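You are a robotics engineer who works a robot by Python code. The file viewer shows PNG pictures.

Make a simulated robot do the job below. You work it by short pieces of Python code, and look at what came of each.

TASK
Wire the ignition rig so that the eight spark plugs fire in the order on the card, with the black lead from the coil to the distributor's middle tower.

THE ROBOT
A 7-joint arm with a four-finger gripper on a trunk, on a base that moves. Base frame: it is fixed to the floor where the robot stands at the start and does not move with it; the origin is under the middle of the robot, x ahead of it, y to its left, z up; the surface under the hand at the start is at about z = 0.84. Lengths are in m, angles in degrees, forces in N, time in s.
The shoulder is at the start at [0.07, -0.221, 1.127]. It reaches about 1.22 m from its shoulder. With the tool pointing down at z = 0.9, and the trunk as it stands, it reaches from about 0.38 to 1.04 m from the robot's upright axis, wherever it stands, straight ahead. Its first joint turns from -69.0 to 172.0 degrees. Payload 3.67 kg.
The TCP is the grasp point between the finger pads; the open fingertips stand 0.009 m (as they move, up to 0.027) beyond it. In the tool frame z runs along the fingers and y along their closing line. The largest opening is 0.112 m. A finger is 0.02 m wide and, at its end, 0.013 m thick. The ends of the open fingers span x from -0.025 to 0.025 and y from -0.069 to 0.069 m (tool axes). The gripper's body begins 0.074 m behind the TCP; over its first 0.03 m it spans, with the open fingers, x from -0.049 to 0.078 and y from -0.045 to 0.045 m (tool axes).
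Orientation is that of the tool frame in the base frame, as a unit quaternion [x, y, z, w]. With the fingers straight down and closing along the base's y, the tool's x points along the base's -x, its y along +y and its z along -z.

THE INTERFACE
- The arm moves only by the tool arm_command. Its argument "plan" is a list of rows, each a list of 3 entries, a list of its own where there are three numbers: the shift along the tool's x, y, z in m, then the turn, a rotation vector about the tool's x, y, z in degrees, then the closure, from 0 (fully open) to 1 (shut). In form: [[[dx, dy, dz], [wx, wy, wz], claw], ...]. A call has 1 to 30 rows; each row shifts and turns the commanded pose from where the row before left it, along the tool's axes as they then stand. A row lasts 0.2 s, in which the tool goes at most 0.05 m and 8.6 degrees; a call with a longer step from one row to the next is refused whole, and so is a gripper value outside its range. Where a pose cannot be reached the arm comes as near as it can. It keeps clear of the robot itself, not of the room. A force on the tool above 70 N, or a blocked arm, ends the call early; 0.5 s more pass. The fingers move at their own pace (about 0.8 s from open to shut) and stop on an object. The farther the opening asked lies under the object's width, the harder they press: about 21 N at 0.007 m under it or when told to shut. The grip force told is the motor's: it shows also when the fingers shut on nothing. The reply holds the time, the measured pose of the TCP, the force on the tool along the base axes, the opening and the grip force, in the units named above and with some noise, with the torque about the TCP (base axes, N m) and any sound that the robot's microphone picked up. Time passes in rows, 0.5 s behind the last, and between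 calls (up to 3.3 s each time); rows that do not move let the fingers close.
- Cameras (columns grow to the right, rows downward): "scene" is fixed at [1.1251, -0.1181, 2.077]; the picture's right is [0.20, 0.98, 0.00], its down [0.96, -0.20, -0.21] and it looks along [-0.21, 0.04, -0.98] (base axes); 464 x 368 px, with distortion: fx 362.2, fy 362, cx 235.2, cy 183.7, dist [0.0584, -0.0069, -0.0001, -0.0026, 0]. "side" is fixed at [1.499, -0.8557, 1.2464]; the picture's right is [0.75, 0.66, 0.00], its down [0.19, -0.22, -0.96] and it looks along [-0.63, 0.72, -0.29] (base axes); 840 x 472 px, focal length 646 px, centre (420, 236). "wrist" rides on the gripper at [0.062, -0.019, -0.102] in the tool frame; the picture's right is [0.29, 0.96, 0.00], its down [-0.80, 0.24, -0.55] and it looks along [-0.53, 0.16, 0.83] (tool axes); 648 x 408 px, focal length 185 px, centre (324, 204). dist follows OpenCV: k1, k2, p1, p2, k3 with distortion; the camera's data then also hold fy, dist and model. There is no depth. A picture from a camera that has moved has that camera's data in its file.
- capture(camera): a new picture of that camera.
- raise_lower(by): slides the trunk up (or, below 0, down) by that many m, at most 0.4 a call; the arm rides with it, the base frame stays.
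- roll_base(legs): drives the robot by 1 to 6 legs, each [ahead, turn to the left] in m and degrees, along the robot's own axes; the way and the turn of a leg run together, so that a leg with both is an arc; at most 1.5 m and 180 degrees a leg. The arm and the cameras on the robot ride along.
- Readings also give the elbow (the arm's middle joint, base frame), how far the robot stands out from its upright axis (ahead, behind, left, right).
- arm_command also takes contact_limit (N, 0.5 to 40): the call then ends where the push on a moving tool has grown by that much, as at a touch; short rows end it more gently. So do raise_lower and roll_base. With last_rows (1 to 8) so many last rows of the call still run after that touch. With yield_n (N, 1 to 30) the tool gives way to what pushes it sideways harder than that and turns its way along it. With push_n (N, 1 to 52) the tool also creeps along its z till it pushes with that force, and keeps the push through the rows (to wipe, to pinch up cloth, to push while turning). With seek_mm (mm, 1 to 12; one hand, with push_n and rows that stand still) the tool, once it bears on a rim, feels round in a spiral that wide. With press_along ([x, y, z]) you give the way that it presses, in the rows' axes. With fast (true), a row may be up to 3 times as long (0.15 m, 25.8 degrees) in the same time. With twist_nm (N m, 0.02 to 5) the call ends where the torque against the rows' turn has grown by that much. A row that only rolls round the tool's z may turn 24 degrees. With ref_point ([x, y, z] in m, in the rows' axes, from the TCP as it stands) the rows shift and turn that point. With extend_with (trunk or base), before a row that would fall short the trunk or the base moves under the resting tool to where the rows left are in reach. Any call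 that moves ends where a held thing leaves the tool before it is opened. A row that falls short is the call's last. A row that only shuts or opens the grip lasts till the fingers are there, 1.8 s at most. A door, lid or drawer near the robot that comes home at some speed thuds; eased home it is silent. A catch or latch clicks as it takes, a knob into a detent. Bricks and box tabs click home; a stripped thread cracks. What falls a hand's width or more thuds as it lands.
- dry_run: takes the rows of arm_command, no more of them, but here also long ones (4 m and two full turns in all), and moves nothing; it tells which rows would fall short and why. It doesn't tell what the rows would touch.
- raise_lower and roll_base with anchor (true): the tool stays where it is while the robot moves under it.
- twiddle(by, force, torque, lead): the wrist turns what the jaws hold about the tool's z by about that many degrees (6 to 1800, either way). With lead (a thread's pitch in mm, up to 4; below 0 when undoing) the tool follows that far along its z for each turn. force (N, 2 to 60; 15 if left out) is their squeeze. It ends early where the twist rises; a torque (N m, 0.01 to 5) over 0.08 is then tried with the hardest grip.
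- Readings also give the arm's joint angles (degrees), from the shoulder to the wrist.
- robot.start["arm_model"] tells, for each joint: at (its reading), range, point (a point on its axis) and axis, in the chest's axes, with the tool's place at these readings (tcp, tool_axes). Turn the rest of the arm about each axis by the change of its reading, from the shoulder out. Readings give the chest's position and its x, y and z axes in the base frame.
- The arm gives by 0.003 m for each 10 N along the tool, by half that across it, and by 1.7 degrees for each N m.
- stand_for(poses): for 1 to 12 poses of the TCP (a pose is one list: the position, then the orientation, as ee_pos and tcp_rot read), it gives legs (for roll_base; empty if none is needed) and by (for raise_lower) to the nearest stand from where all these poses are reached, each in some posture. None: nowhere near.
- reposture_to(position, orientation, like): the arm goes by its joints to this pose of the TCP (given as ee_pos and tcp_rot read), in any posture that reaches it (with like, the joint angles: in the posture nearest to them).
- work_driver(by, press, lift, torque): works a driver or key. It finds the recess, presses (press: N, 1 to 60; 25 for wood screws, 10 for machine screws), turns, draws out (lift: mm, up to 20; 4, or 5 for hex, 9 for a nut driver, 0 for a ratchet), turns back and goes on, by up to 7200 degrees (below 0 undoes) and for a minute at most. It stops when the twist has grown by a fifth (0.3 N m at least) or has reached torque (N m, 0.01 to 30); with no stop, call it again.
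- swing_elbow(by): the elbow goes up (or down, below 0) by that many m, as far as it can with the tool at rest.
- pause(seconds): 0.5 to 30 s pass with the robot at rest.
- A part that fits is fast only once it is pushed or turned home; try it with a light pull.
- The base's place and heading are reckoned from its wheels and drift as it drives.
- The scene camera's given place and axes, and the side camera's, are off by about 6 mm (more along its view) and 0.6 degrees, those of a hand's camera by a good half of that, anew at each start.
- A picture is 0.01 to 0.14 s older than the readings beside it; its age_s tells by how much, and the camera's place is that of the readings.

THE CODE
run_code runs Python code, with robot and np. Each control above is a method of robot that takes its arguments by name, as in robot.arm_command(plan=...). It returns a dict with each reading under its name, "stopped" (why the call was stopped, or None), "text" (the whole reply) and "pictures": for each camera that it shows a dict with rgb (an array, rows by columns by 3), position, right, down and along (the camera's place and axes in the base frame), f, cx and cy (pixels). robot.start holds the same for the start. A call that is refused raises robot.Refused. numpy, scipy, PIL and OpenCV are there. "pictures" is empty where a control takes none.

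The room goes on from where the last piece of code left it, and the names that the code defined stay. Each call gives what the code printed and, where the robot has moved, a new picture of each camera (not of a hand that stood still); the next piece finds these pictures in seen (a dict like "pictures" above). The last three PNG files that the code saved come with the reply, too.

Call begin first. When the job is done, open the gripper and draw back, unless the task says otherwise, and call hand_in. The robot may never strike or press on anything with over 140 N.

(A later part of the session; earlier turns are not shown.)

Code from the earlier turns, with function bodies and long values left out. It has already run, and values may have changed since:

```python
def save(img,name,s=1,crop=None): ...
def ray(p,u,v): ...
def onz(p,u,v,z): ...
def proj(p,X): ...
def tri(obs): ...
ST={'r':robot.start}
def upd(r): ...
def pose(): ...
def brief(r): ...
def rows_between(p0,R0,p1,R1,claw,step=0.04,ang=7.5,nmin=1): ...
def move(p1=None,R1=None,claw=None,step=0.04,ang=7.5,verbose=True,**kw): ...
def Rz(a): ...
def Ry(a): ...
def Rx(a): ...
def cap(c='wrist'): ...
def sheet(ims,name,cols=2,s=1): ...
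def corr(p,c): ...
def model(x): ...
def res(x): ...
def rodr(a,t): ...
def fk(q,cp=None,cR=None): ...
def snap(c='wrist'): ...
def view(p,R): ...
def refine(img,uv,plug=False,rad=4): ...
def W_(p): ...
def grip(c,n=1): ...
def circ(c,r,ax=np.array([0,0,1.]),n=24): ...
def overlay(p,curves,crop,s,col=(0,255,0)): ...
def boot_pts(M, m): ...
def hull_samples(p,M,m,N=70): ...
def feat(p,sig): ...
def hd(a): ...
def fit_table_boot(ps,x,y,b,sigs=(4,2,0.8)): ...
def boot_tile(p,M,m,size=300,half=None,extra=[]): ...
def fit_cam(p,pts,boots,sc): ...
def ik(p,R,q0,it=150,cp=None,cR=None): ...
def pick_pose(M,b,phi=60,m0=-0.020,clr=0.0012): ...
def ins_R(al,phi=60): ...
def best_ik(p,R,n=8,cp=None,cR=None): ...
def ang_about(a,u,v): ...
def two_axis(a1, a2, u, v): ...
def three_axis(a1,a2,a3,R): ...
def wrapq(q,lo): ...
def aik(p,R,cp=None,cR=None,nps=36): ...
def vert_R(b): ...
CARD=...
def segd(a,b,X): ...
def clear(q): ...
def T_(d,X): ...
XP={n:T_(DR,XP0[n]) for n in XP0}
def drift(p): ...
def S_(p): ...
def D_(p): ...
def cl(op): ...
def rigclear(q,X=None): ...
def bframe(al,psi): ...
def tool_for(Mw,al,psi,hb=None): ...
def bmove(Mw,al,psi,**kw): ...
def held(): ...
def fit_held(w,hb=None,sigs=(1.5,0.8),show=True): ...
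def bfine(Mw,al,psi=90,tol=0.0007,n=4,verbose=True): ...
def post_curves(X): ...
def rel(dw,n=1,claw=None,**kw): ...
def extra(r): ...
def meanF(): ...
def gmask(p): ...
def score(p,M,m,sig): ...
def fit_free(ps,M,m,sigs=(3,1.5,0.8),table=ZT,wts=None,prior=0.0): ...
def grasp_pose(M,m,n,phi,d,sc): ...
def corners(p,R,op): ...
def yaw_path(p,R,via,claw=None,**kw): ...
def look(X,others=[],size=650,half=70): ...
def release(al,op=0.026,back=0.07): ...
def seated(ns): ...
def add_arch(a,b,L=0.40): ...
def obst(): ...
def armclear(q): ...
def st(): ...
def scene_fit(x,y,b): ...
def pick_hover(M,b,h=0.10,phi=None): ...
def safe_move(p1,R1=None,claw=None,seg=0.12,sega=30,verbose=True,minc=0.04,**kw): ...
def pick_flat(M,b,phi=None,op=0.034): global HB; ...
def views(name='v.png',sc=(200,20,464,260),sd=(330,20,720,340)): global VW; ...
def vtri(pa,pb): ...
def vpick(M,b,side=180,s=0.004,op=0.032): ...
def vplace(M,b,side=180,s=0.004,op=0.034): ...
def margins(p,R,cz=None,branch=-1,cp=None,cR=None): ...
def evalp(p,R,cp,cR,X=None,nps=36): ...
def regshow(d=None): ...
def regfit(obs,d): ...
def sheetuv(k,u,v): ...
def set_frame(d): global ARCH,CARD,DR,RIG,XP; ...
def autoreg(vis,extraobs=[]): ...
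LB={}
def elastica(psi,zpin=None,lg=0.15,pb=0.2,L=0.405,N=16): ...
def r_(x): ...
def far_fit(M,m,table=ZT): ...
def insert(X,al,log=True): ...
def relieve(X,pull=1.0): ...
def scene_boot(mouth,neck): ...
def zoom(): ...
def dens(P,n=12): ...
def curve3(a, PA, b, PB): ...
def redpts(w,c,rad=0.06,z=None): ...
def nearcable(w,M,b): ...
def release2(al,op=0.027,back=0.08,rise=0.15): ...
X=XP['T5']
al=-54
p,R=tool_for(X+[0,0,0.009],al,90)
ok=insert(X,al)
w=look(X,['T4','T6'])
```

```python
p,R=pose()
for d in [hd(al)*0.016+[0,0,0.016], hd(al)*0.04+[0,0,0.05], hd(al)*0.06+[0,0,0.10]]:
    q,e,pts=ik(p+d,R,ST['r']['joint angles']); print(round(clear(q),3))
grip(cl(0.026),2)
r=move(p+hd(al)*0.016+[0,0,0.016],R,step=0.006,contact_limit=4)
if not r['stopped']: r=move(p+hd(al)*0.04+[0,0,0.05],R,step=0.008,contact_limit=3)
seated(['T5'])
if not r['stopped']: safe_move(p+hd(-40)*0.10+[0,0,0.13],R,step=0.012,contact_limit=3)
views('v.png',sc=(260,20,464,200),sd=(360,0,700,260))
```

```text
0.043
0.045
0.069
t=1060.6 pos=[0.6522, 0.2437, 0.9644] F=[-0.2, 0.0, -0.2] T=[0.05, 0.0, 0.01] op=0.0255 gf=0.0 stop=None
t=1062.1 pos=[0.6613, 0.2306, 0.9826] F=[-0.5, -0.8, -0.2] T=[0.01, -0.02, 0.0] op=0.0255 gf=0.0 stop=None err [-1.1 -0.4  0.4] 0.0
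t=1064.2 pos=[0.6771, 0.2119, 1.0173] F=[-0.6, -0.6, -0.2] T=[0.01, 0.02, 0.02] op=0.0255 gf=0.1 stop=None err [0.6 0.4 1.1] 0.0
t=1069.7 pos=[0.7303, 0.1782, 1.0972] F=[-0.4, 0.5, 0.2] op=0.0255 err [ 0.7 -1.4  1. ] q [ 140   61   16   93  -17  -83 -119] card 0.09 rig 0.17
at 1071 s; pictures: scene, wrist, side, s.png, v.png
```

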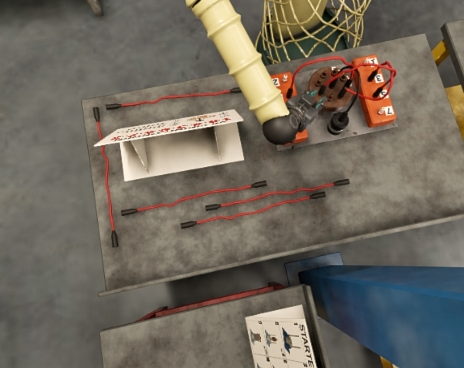

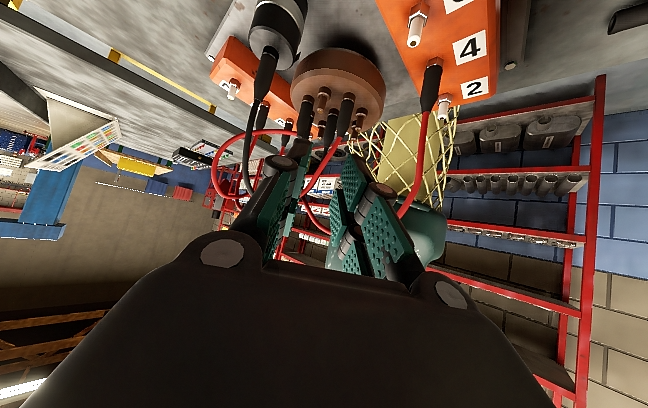

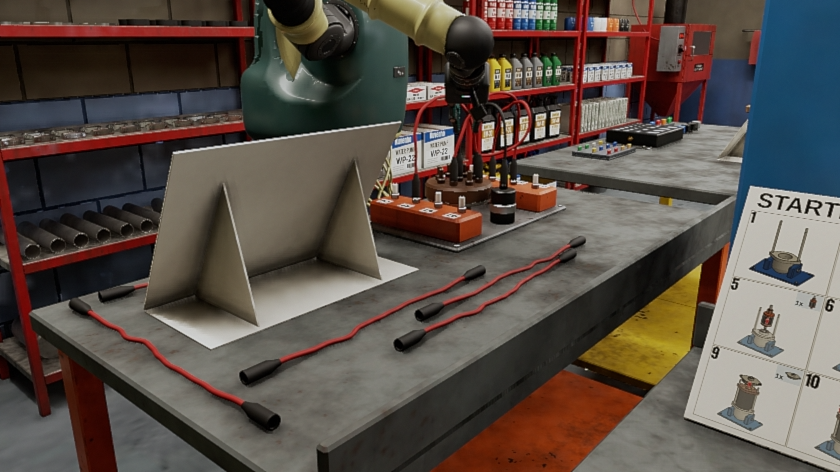

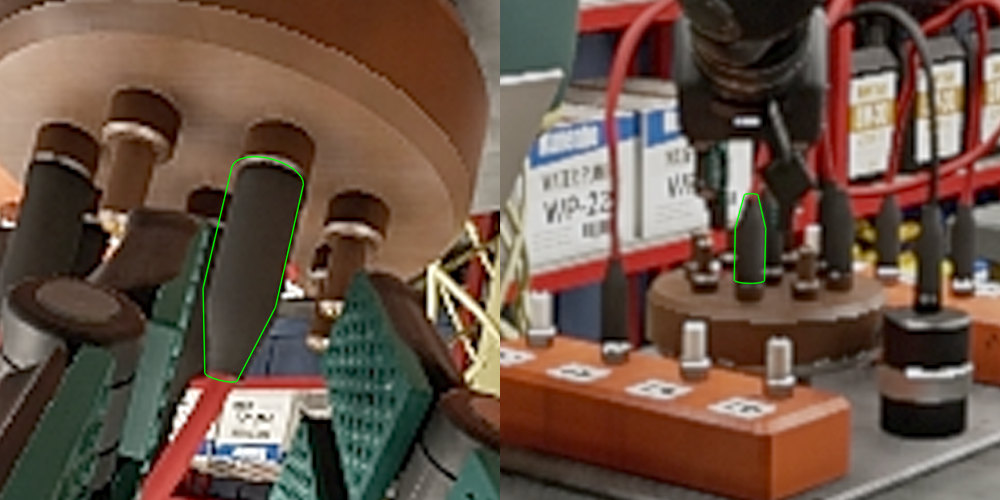

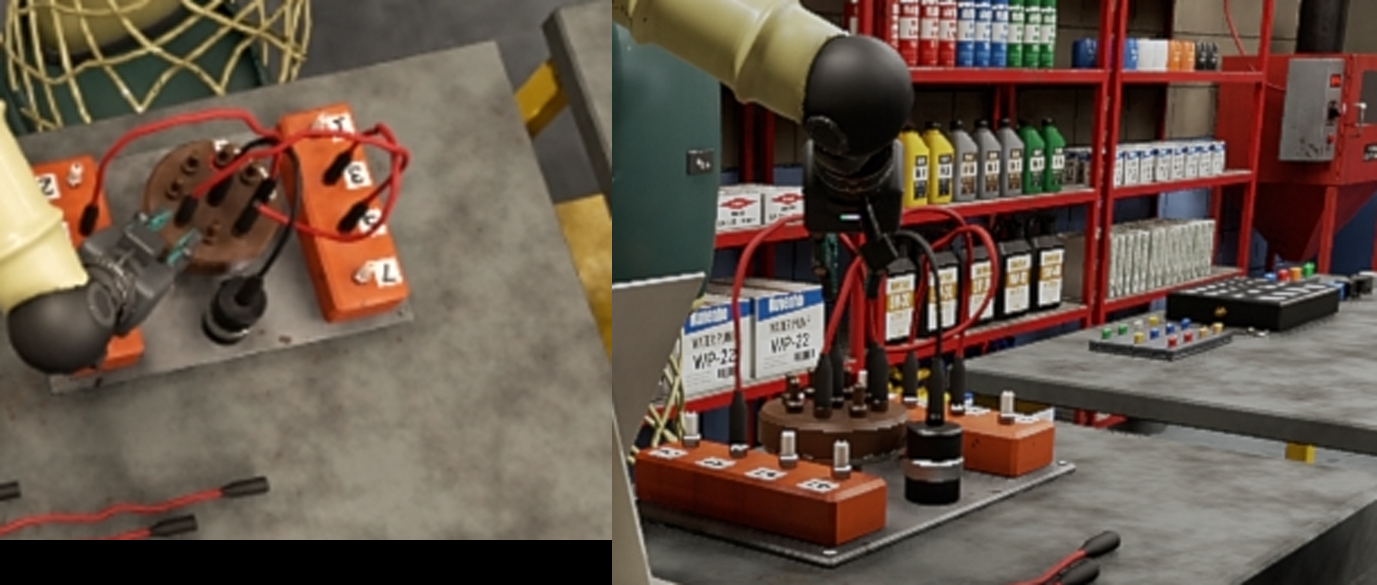

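```python
add_arch('P5','T5')
M0=-0.021
M,b=LB['D0'][0].copy(),LB['D0'][1]
pk,Rk=pick_pose(M,b,58,M0)
safe_move([0.88,0.12,1.15],vert_R(-75),claw=cl(0.034))
safe_move([0.93,-0.05,1.08],Rk)
M,b=pick_hover(M,b,0.10)
nearcable(W_(snap()),M,b)
```

```text
apex 1.1325901664199778
t=1074.0 pos=[0.8804, 0.1198, 1.1504] F=[-0.5, 0.0, -1.1] op=0.0336 err [ 0.4 -0.2  0.4] q [146  37   4  88 -38 -60 -93] card 0.18 rig 0.26 
t=1077.9 pos=[0.9287, -0.0509, 1.0776] F=[0.2, -0.8, -0.1] op=0.0336 err [-1.3 -0.9 -2.4] q [122  11 -24  78 -58 -54 -56] card 0.14 rig 0.21 
t=1080.6 pos=[0.9225, -0.1699, 0.9771] F=[-0.2, -0.5, -0.9] op=0.0336 err [-2.8  0.2 -0.2] q [112  20 -26  70 -61 -46 -55] card 0.1 rig 0.19 
hover fit [ 0.9242 -0.1984  0.8505] -91.9 0.73
at pick: q [102.  20. -24.  65. -61. -44. -51.] e 0.0001 card 0.08 rig 0.128
0.01 left None right -45.7
0.0 left None right -46.2
-0.01 left None right -47.3
-0.02 left None right -48.4
-0.03 left None right -49.0
-0.04 left None right -48.6
-0.05 left None right -48.0
-0.06 left None right None
at 1082 s; pictures: scene, wrist, side, a.png
```

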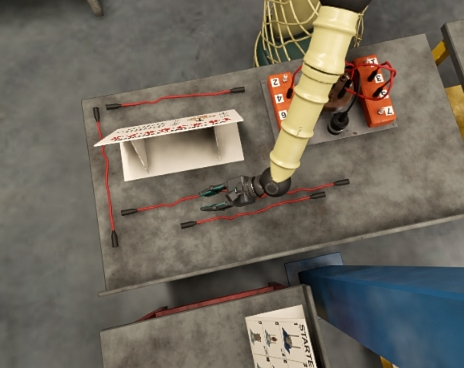

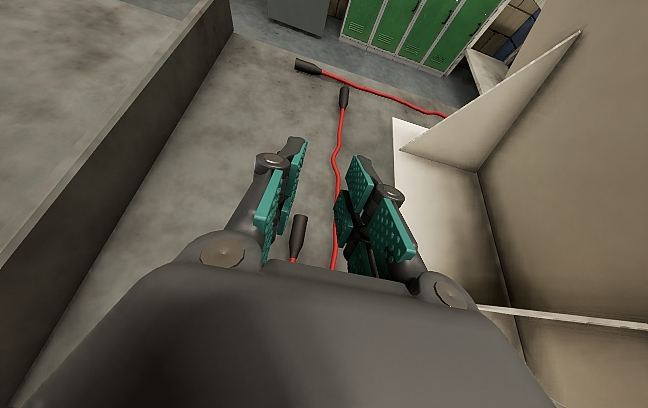

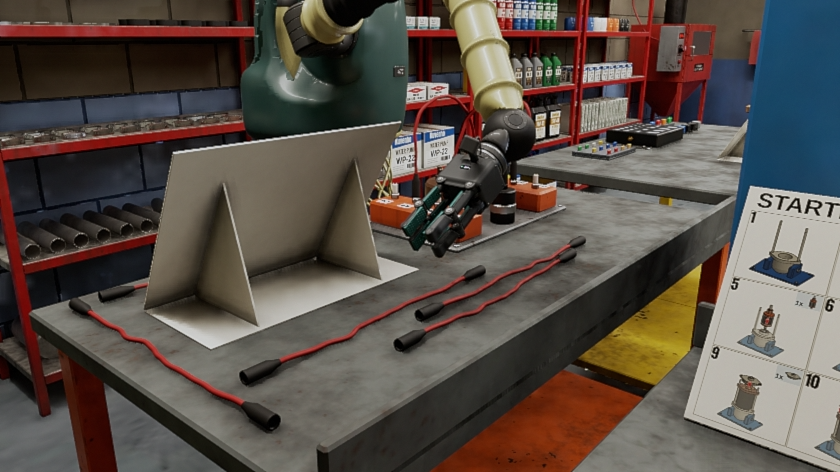

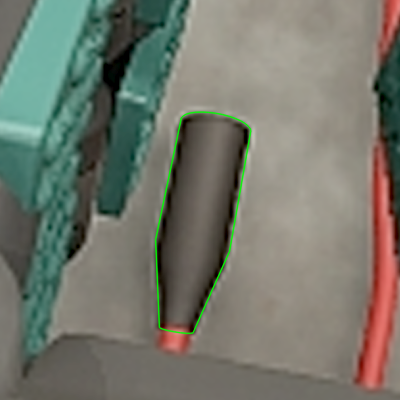

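```python
b3=pick_flat(M,b,58,op=0.030); print(b3, held())
```

```text
t=1083.0 pos=[0.9226, -0.1671, 0.9013] F=[-0.2, -0.3, -0.2] op=0.0297 err [-2.6  1.3 -2. ] q [105  20 -24  67 -62 -44 -52] card 0.08 rig 0.14 
[ 0.9241 -0.1974  0.8505] -91.7 0.63
t=1084.6 pos=[0.9266, -0.168, 0.8846] F=[-0.2, -0.1, 0.0] T=[0.02, -0.01, -0.01] op=0.0297 gf=0.1 stop=None err [ 1.6 -0.7 -1. ] 0.2
t=1085.7 pos=[0.925, -0.1669, 0.8788] F=[-1.0, -0.6, 0.1] T=[-0.01, -0.01, 0.0] op=0.0297 gf=0.1 stop=None err [-0.   0.4  1.2] 0.2
corner 2.7
corner 1.0
in tool [-0.0064  0.0011  0.0405] [ 0.5291 -0.0002  0.8486] 0.46
t=1087.6 pos=[0.9251, -0.1677, 0.8751] F=[0.2, 0.0, -0.3] T=[0.01, 0.01, -0.03] op=0.0188 gf=20.2 stop=None
{'M': array([-0.0042,  0.0003,  0.0398]), 'm': array([0.529 , 0.    , 0.8486])}
t=1089.4 pos=[0.9245, -0.1691, 0.9358] F=[-0.4, -0.1, -0.5] op=0.0188 err [-0.6 -1.4  0.7] q [108  20 -25  69 -62 -45 -53] card 0.09 rig 0.16 
held fit [-0.7433 -1.567   0.6421 -3.1438 -0.1438] [-0.0061 -0.0013  0.0411] [ 0.4817 -0.0025  0.8763] 0.49
-91.72244346571671 (array([ 0.9232, -0.2005,  0.9113]), array([-0.0316, -0.9995, -0.    ]))
at 1090 s; pictures: scene, wrist, side, a.png
```

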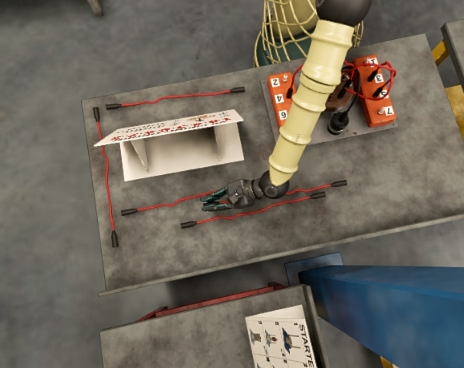

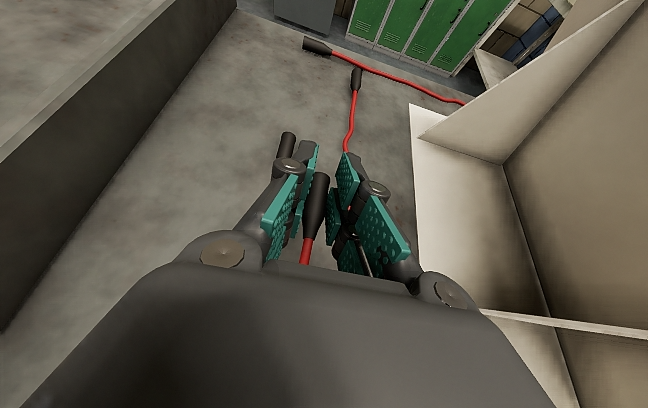

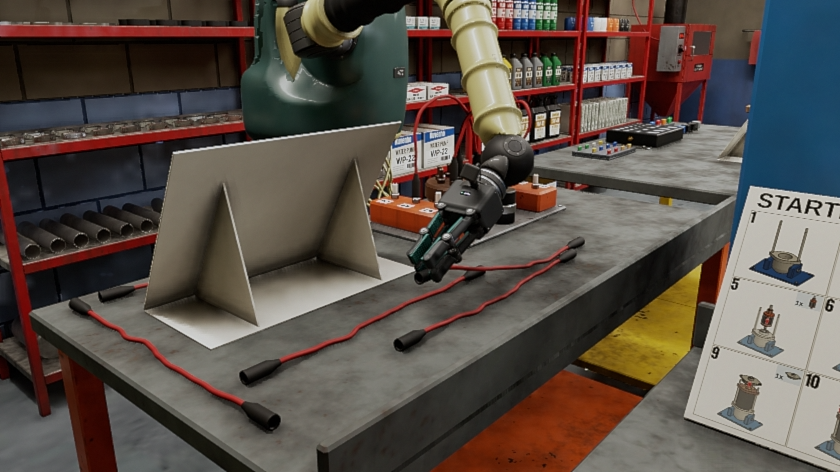

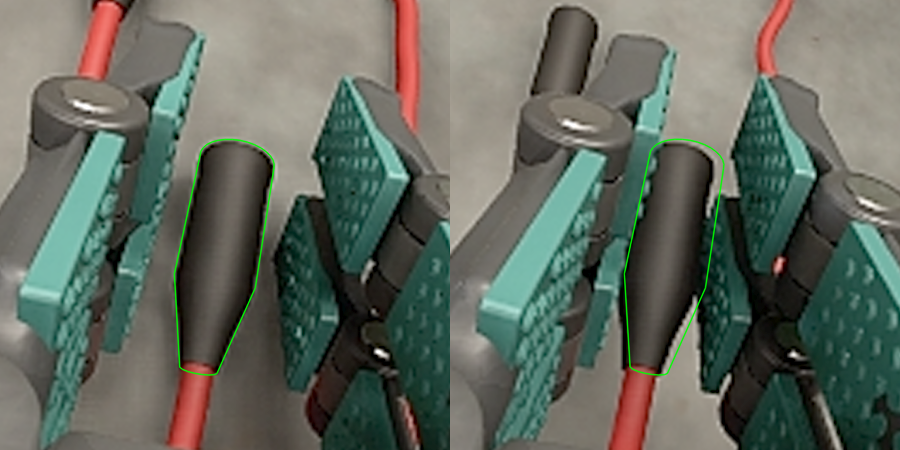

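```python
HB={'M':np.array([-0.0058,-0.0008,0.0405]),'m':np.array([0.51,0,0.86])}
X=XP['P6']
for a_ in [-60,-50,-45,-40]:
    p,R=tool_for(X-[0,0,0.023],a_,90); q,e,pts=ik(p,R,ST['r']['joint angles']); print(a_,np.round(q),round(clear(q),3),round(armclear(q),3),np.round(pts[3],3),np.round(pts[5],3), evalp(p,R,ST['r']['chest position'],np.array([ST['r'][k] for k in ST['r'] if 'chest' in k and 'position' not in k]).T if False else Rz(11).as_matrix()))
bmove([0.92,-0.10,1.01],-90,40,step=0.025)
bmove([0.88,0.0,1.04],-72,75,step=0.02)
views('v.png',sc=(200,20,464,260),sd=(360,0,700,320))
```

```text
-60 [ 143.   63.    4.  105.  -38.  -57. -112.] 0.01 0.09 [ 0.395 -0.118  1.426] [0.741 0.043 1.134] (np.float64(0.16400543351533167), np.float64(21.32171871780119), np.float64(0.0098403260109199), array([ 113.7307,   -1.6783,  -48.8943,  104.7257, -116.988 ,   77.3458,  -11.7801]))
-50 [ 139.   61.    7.  103.  -37.  -61. -120.] 0.022 0.085 [ 0.418 -0.101  1.432] [0.761 0.057 1.134] (np.float64(0.4208016131429136), np.float64(15.830406949001059), np.float64(0.025248096788574814), array([ 107.5767,   -7.1696,  -55.2271,  102.7374, -115.1758,   83.8936,  -20.67  ]))
-45 [ 137.   59.    8.  102.  -38.  -63. -124.] 0.029 0.083 [ 0.429 -0.092  1.434] [0.77  0.065 1.134] (np.float64(0.5860609837749141), np.float64(15.289445437192995), np.float64(0.03516365902649485), array([107.5141,  -7.7106, -54.9533, 101.9044,  62.7299, -83.3194, 156.5054]))
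-40 [ 136.   58.    9.  101.  -38.  -65. -128.] 0.038 0.08 [ 0.439 -0.083  1.437] [0.778 0.074 1.134] (np.float64(0.7657164241002777), np.float64(14.668718860239764), np.float64(0.04594298544601666), array([107.4509,  -8.3313, -54.6904, 101.187 ,  60.7152, -82.6453, 153.6321]))
t=1092.7 pos=[0.9185, -0.092, 1.0488] F=[-0.1, 0.1, 0.1] op=0.0188 err [-0.7  0.1 -1.3] q [133  37  -7  74 -47 -53 -84] card 0.12 rig 0.31 
t=1096.2 pos=[0.887, -0.0148, 1.0767] F=[0.5, -0.7, 0.3] op=0.0188 err [ 2.7  1.2 -0.7] q [ 136   53    9   72  -33  -70 -113] card 0.1 rig 0.32
at 1097 s; pictures: scene, wrist, side, v.png
```

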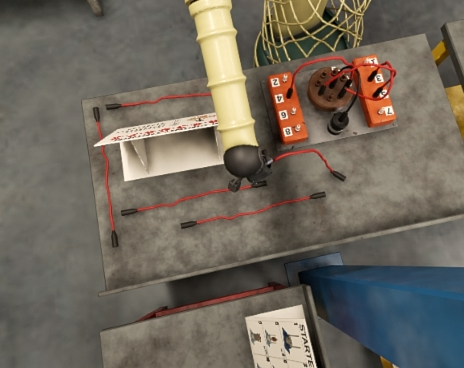

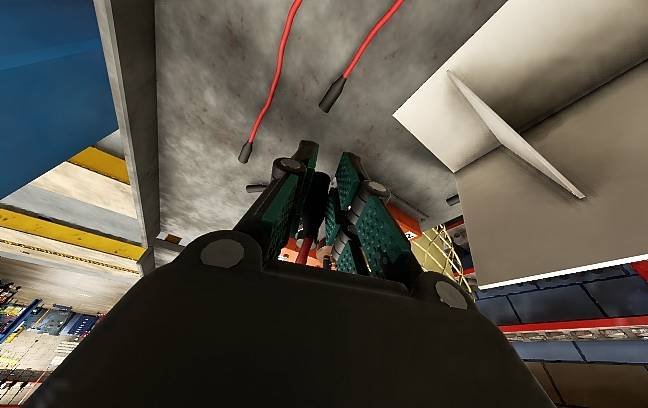

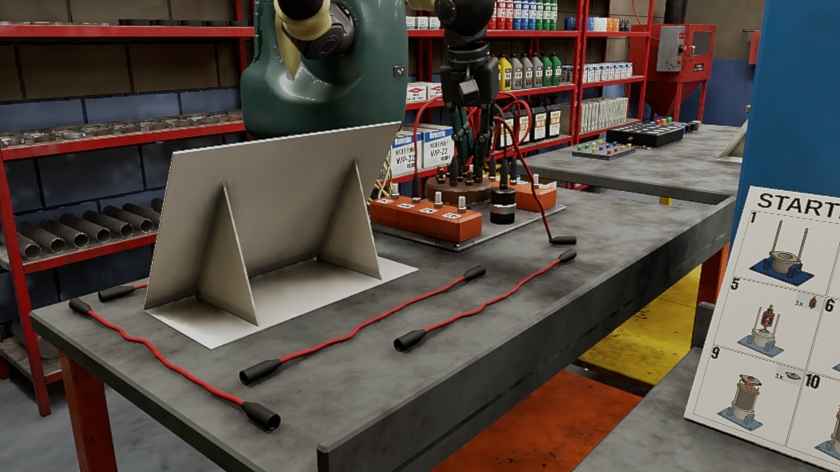

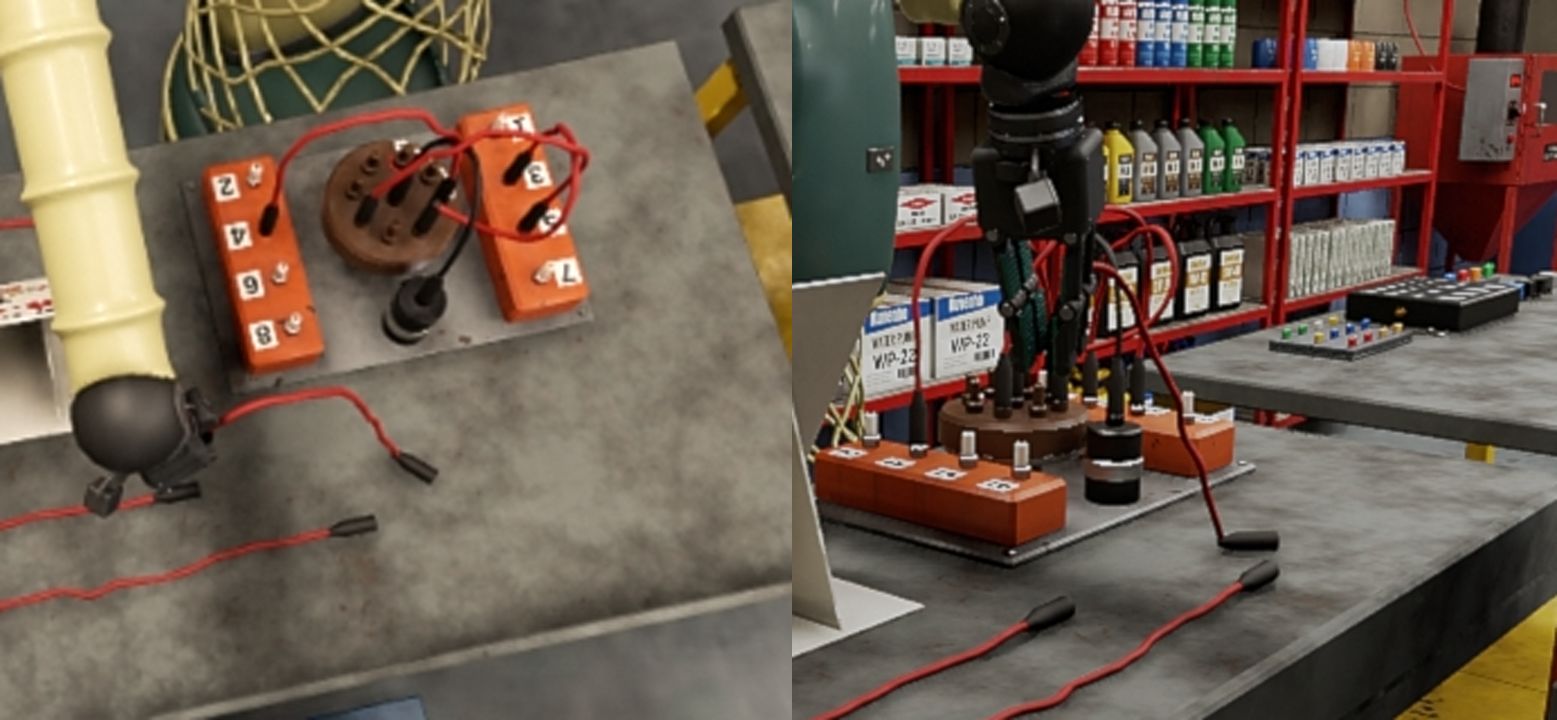

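```python
al=-42
bmove([0.79,0.09,1.01],-50,88,step=0.02)
bmove([0.71,0.135,0.975],al,90,step=0.015,minc=0.03)
p,R=tool_for(X+[0,0,0.009],al,90); move(p,R,step=0.008,contact_limit=3.5)
bfine(X+[0,0,0.009],al)
w=look(X,['P8']); Mf,mf=fit_held(w); print(meanF(),clear(ST['r']['joint angles']))
views('v.png',sc=(200,20,464,260),sd=(330,0,700,320))
```

```text
t=1102.5 pos=[0.8063, 0.0719, 1.0437] F=[0.0, -0.1, 0.0] op=0.0188 err [1.2 1.2 0.9] q [ 136   33  -15   83    2  -70 -153] card 0.05 rig 0.23 
t=1105.8 pos=[0.7267, 0.1125, 1.0058] F=[0.5, -0.6, -0.1] op=0.0188 err [-1.8 -4.7 -1.1] q [ 139   35  -13   96   -5  -63 -154] card 0.04 rig 0.15 
t=1108.6 pos=[0.6916, 0.1471, 0.9728] F=[0.1, -0.8, 0.4] T=[0.0, 0.02, -0.02] op=0.0188 gf=20.7 stop=None err [ 0.3  1.  -2.4] 0.47
fine 3 [ 0.8  1.  -0.2] [ 0.0022  0.0015 -0.9998]
held fit [-1.1362  2.5578 -0.3351 -0.8721 -0.8812] [-0.0073  0.0014  0.0404] [ 0.4969 -0.0154  0.8677] 0.4
[ 0.   -0.39  0.12] 0.049425248437343416
at 1117 s; pictures: scene, wrist, side, a.png, v.png
```

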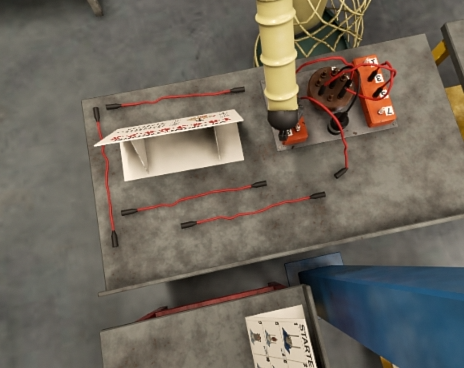

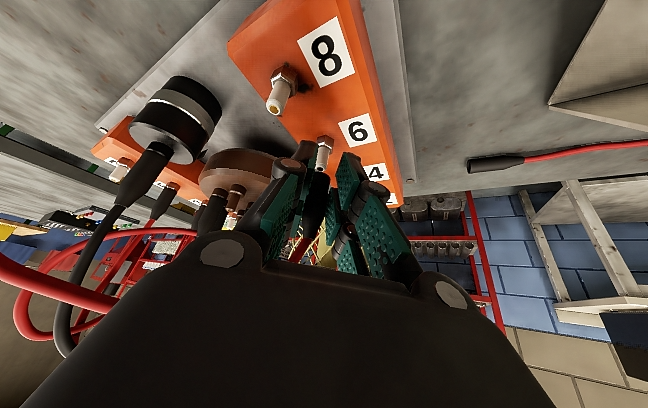

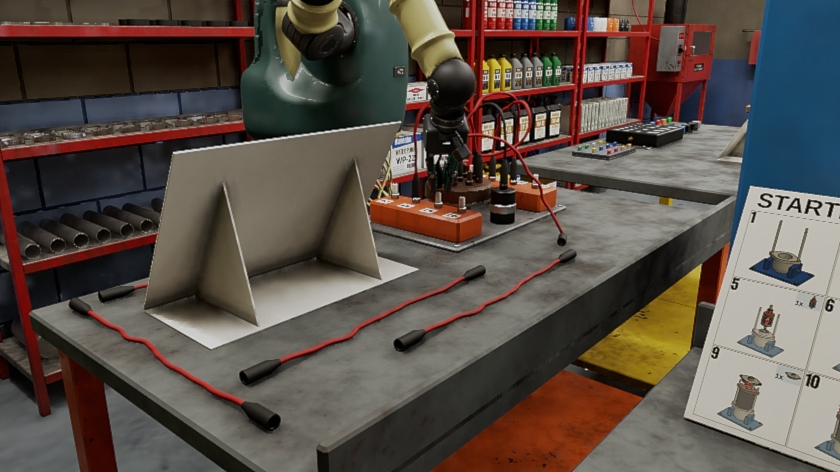

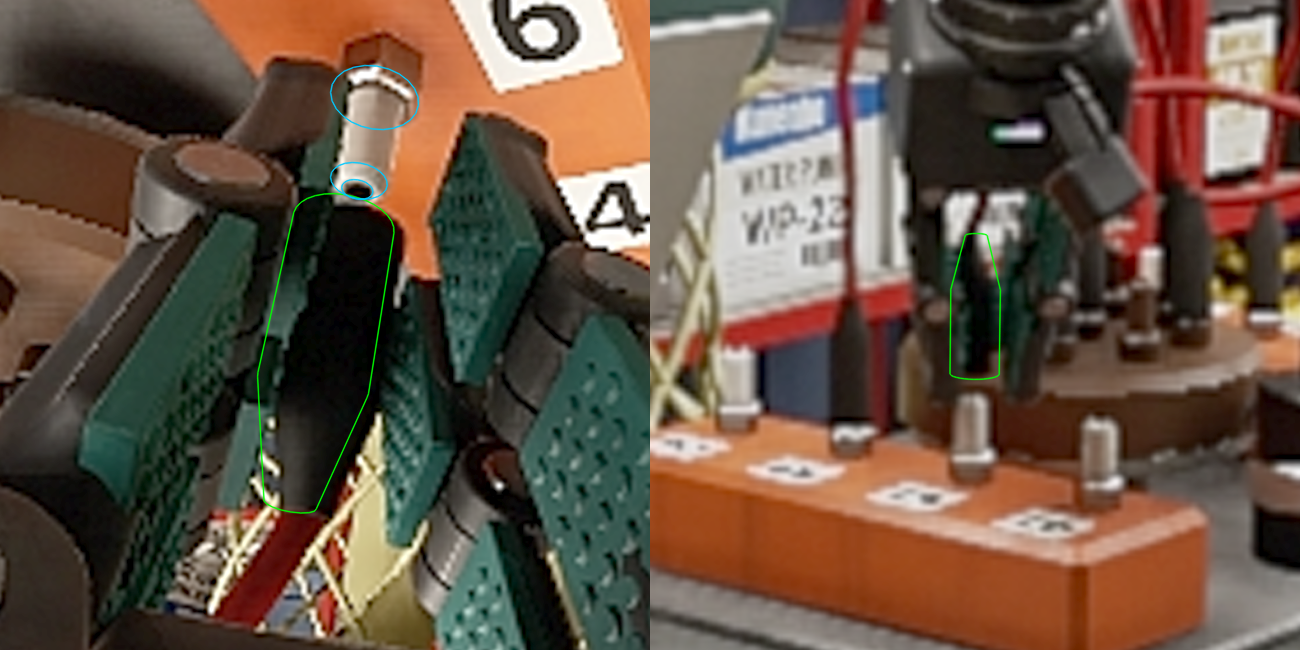

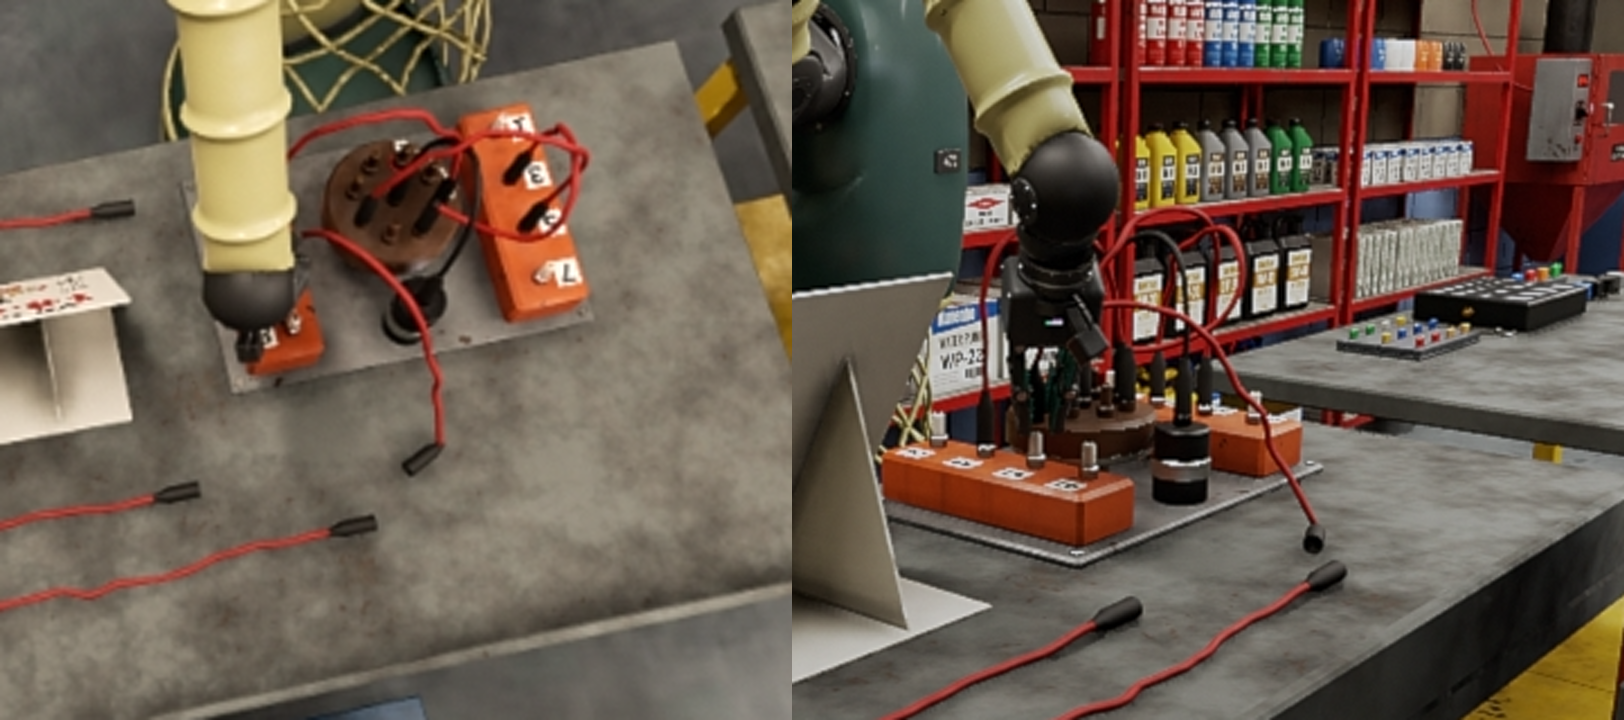

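```python
HB={'M':np.array([-0.0071,0.0012,0.0403]),'m':np.array([0.505,0,0.863])}
bfine(X+[0,0,0.006],al)
ok=insert(X,al)
if ok: relieve(X)
w=look(X,['P8']); print(clear(ST['r']['joint angles']))
```

```text
fine 3 [ 0.8 -0.5  1.7] [-0.0035  0.0018 -0.9999]
[-0.3  0.1  4.3] [ 0.3 -0.2  0.2] 0.0188
[ 0.5 -0.6  0.9] [-0.2 -0.7  0.3] 0.0188
[-0.4  1.3 -1.8] [-0.2 -0.6  0.4] 0.0188
[-0.2  0.5 -3.1] [-1.4 -0.6  3.6] 0.0188
[-1.8  1.5 -6.5] [-3.  -2.3  7.6] 0.0188
[-2.   0.5 -8.2] [-2.2  0.2  2.1] 0.0188
[ -1.7   0.7 -10. ] [-1.6  1.   5.5] 0.0188
[ -1.3   1.2 -13.7] [1.1 0.5 3.4] 0.0188
[ -0.6  -0.1 -16.1] [1.6 1.2 4.3] 0.0188
[ -0.6  -0.1 -16.6] [ 0.7 -1.7  6.4] 0.0188
[ -1.    0.4 -16.6] [ 0.5 -0.2  9.6] 0.0188
[ -2.    0.2 -18. ] [-0.7 -2.  12.5] 0.0188
[ -1.1   0.1 -20.5] [-0.2 -0.2  9.4] 0.0188
[ -1.    0.2 -21.9] [ 0.  -0.2 11.8] 0.0188 heard: snap
[ -1.1   0.2 -22. ] [-0.4 -2.4 17.4] 0.0188
snapped True ['heard: snap']
pull [-2.2 -1.6 -1.6] depth 22.0 []
0.043630775992298296
at 1145 s; pictures: scene, wrist, side, a.png
```

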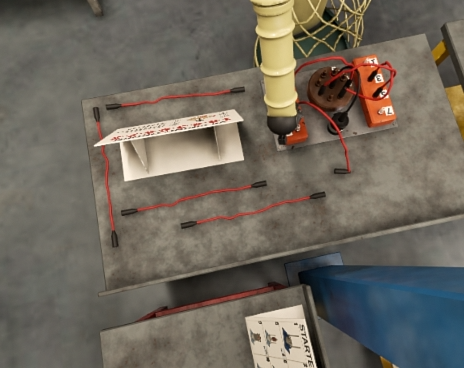

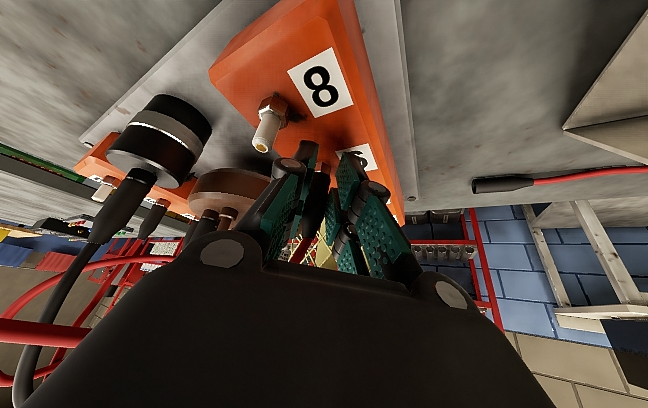

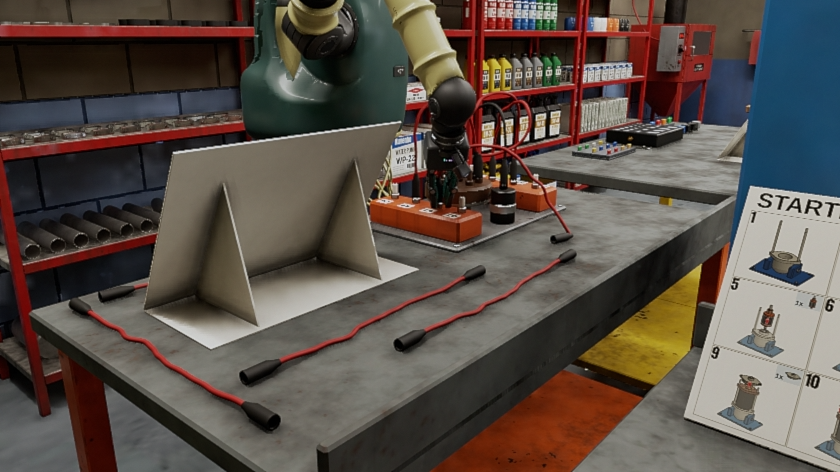

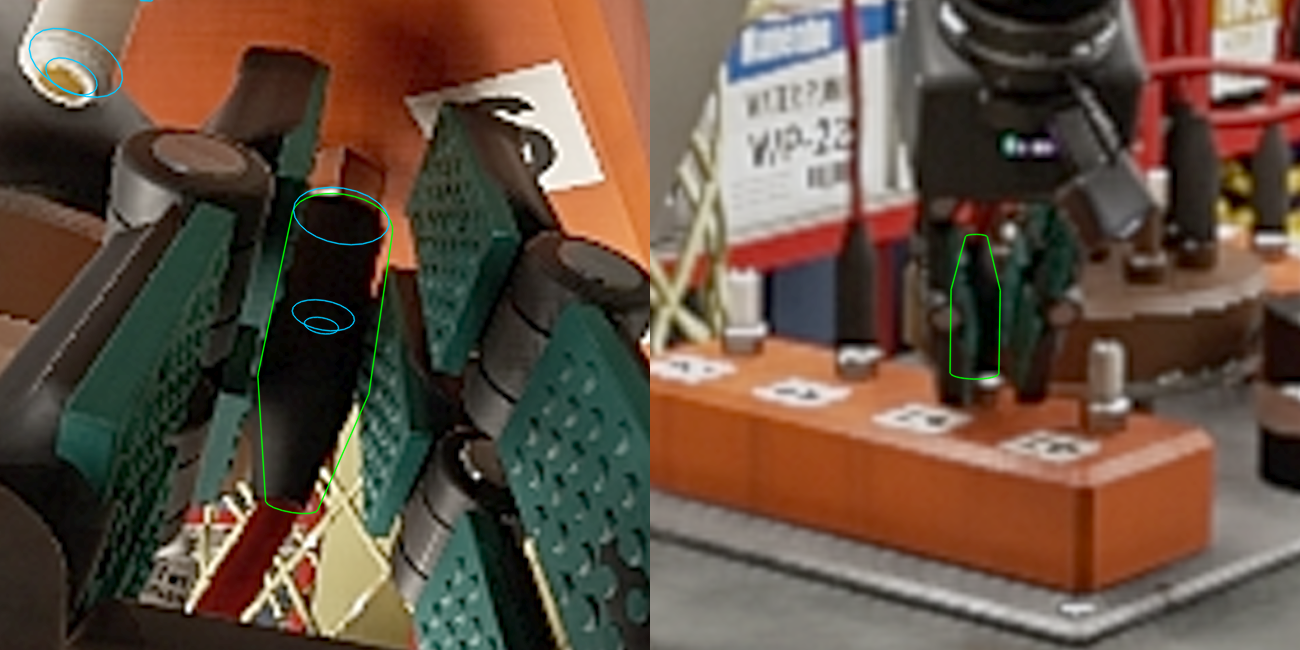

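```python
p,R=pose()
D_1=[hd(al)*0.014+[0,0,0.016], hd(al)*0.028+[0,0,0.048], hd(-20)*0.09+[0,0,0.10]]
for d in D_1:
    q,e,pts=ik(p+d,R,ST['r']['joint angles']); print(round(clear(q),3))
grip(cl(0.026),2)
for d in D_1[:2]:
    r=move(p+d,R,step=0.006,contact_limit=3.5)
    if r['stopped']: raise RuntimeError(r['text'])
seated(['P6'])
r=move(p+D_1[2],R,step=0.012,contact_limit=3)
views('v.png',sc=(200,20,464,260),sd=(330,0,700,320))
```

```text
0.042
0.043
0.069
t=1145.9 pos=[0.693, 0.1481, 0.9426] F=[0.1, -0.4, 0.8] T=[-0.01, 0.01, 0.0] op=0.0256 gf=0.0 stop=None
t=1147.2 pos=[0.7014, 0.1365, 0.958] F=[0.1, -0.2, 0.3] T=[0.0, -0.01, 0.0] op=0.0256 gf=0.1 stop=None err [-1.4 -1.2 -1.4] 0.15
t=1149.1 pos=[0.7143, 0.1288, 0.9928] F=[-0.2, 0.1, -0.2] T=[0.0, -0.03, 0.02] op=0.0256 gf=0.0 stop=None err [1.1 0.4 1.4] 0.53
t=1153.9 pos=[0.7774, 0.1141, 1.0455] F=[-0.1, -0.3, -0.7] T=[0.03, -0.02, 0.03] op=0.0256 gf=0.0 stop=None err [ 0.4 -2.2  2.1] 0.15
at 1155 s; pictures: scene, wrist, side, s.png, v.png
```

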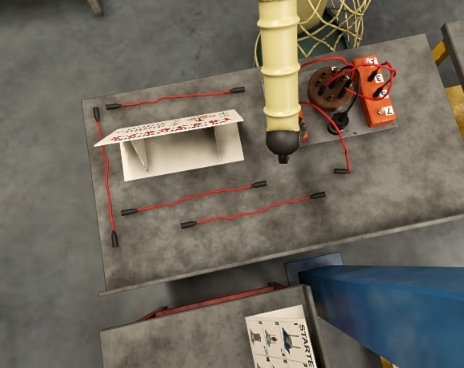

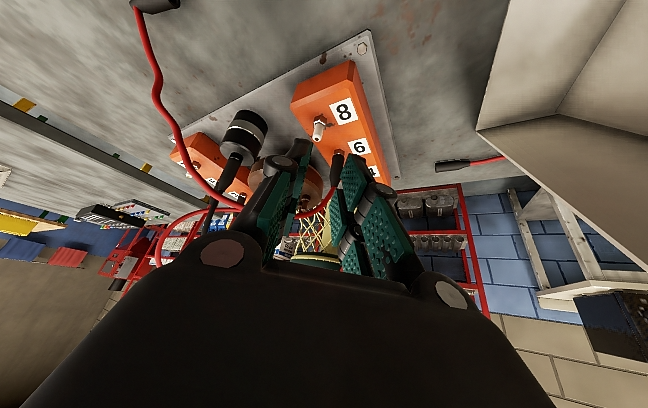

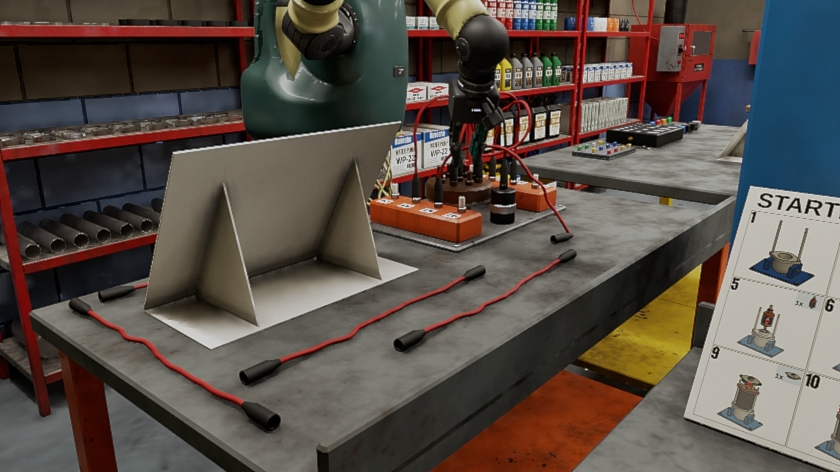

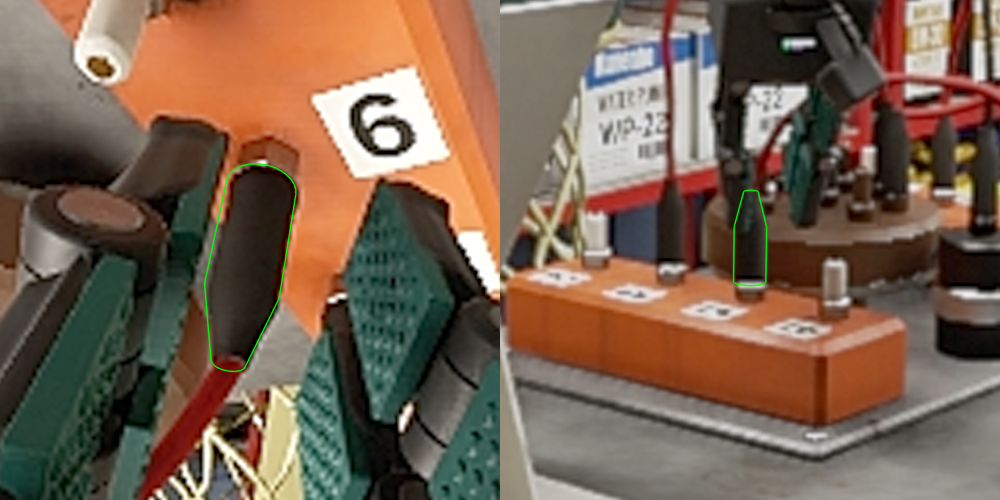

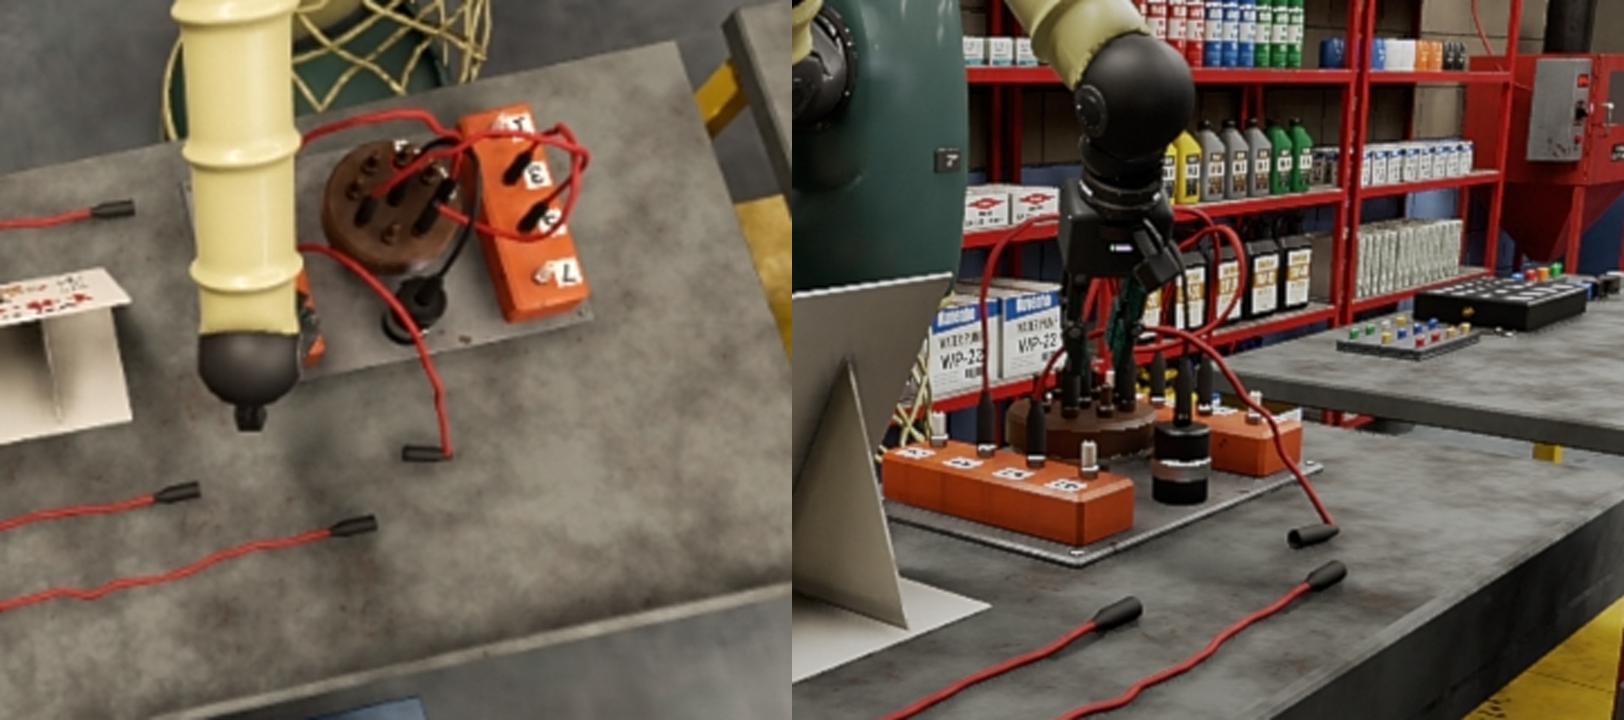

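```python
M,b=scene_boot((334,171),(350,172.3))
print('neck dist',np.linalg.norm((M-hd(b)*0.05-XP['P6'])[:2]))
safe_move([0.88,0.16,1.08],vert_R(-70),claw=cl(0.032))
safe_move([M[0],M[1],1.02],vert_R(b))
vpick(M,b,side=0)
```

```text
scene [0.8923 0.2655 0.8505] -108.0 0.57
neck dist 0.2783093142191674
t=1158.6 pos=[0.8801, 0.1586, 1.078] F=[-0.4, -0.5, 0.7] op=0.0316 err [ 0.1 -1.4 -2. ] q [ 138   14  -17   90    2  -45 -122] card 0.18 rig 0.2 
t=1160.8 pos=[0.8918, 0.2641, 1.0189] F=[0.4, 0.9, -0.2] op=0.0316 err [-0.5 -1.4 -1.1] q [130   2 -19  91  20 -42 -90] card 0.26 rig 0.14 
t=1162.7 pos=[0.8917, 0.2701, 0.9186] F=[0.2, -0.3, 0.0] op=0.0316 err [-1.8  0.8 -0.7] q [122   4 -16  89  21 -36 -90] card 0.27 rig 0.11 
[0.8923 0.2697 0.8505] -109.0799330605197 0.536685933968011
t=1166.0 pos=[0.8944, 0.2746, 0.8701] F=[-0.8, 0.2, 0.0] T=[0.03, 0.0, -0.03] op=0.0316 gf=0.1 stop=None err [0.8 1.1 0.8] 0.16
t=1167.2 pos=[0.8947, 0.2744, 0.8706] F=[-0.7, 0.9, -0.6] T=[-0.01, -0.01, 0.0] op=0.018 gf=20.7 stop=None
t=1168.0 pos=[0.8934, 0.2735, 0.8947] F=[-0.4, -0.3, -0.2] op=0.018 err [-1.3 -0.9 -0.9] q [120   4 -16  88  21 -35 -89] card 0.27 rig 0.11
at 1169 s; pictures: scene, wrist, side, a.png
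```

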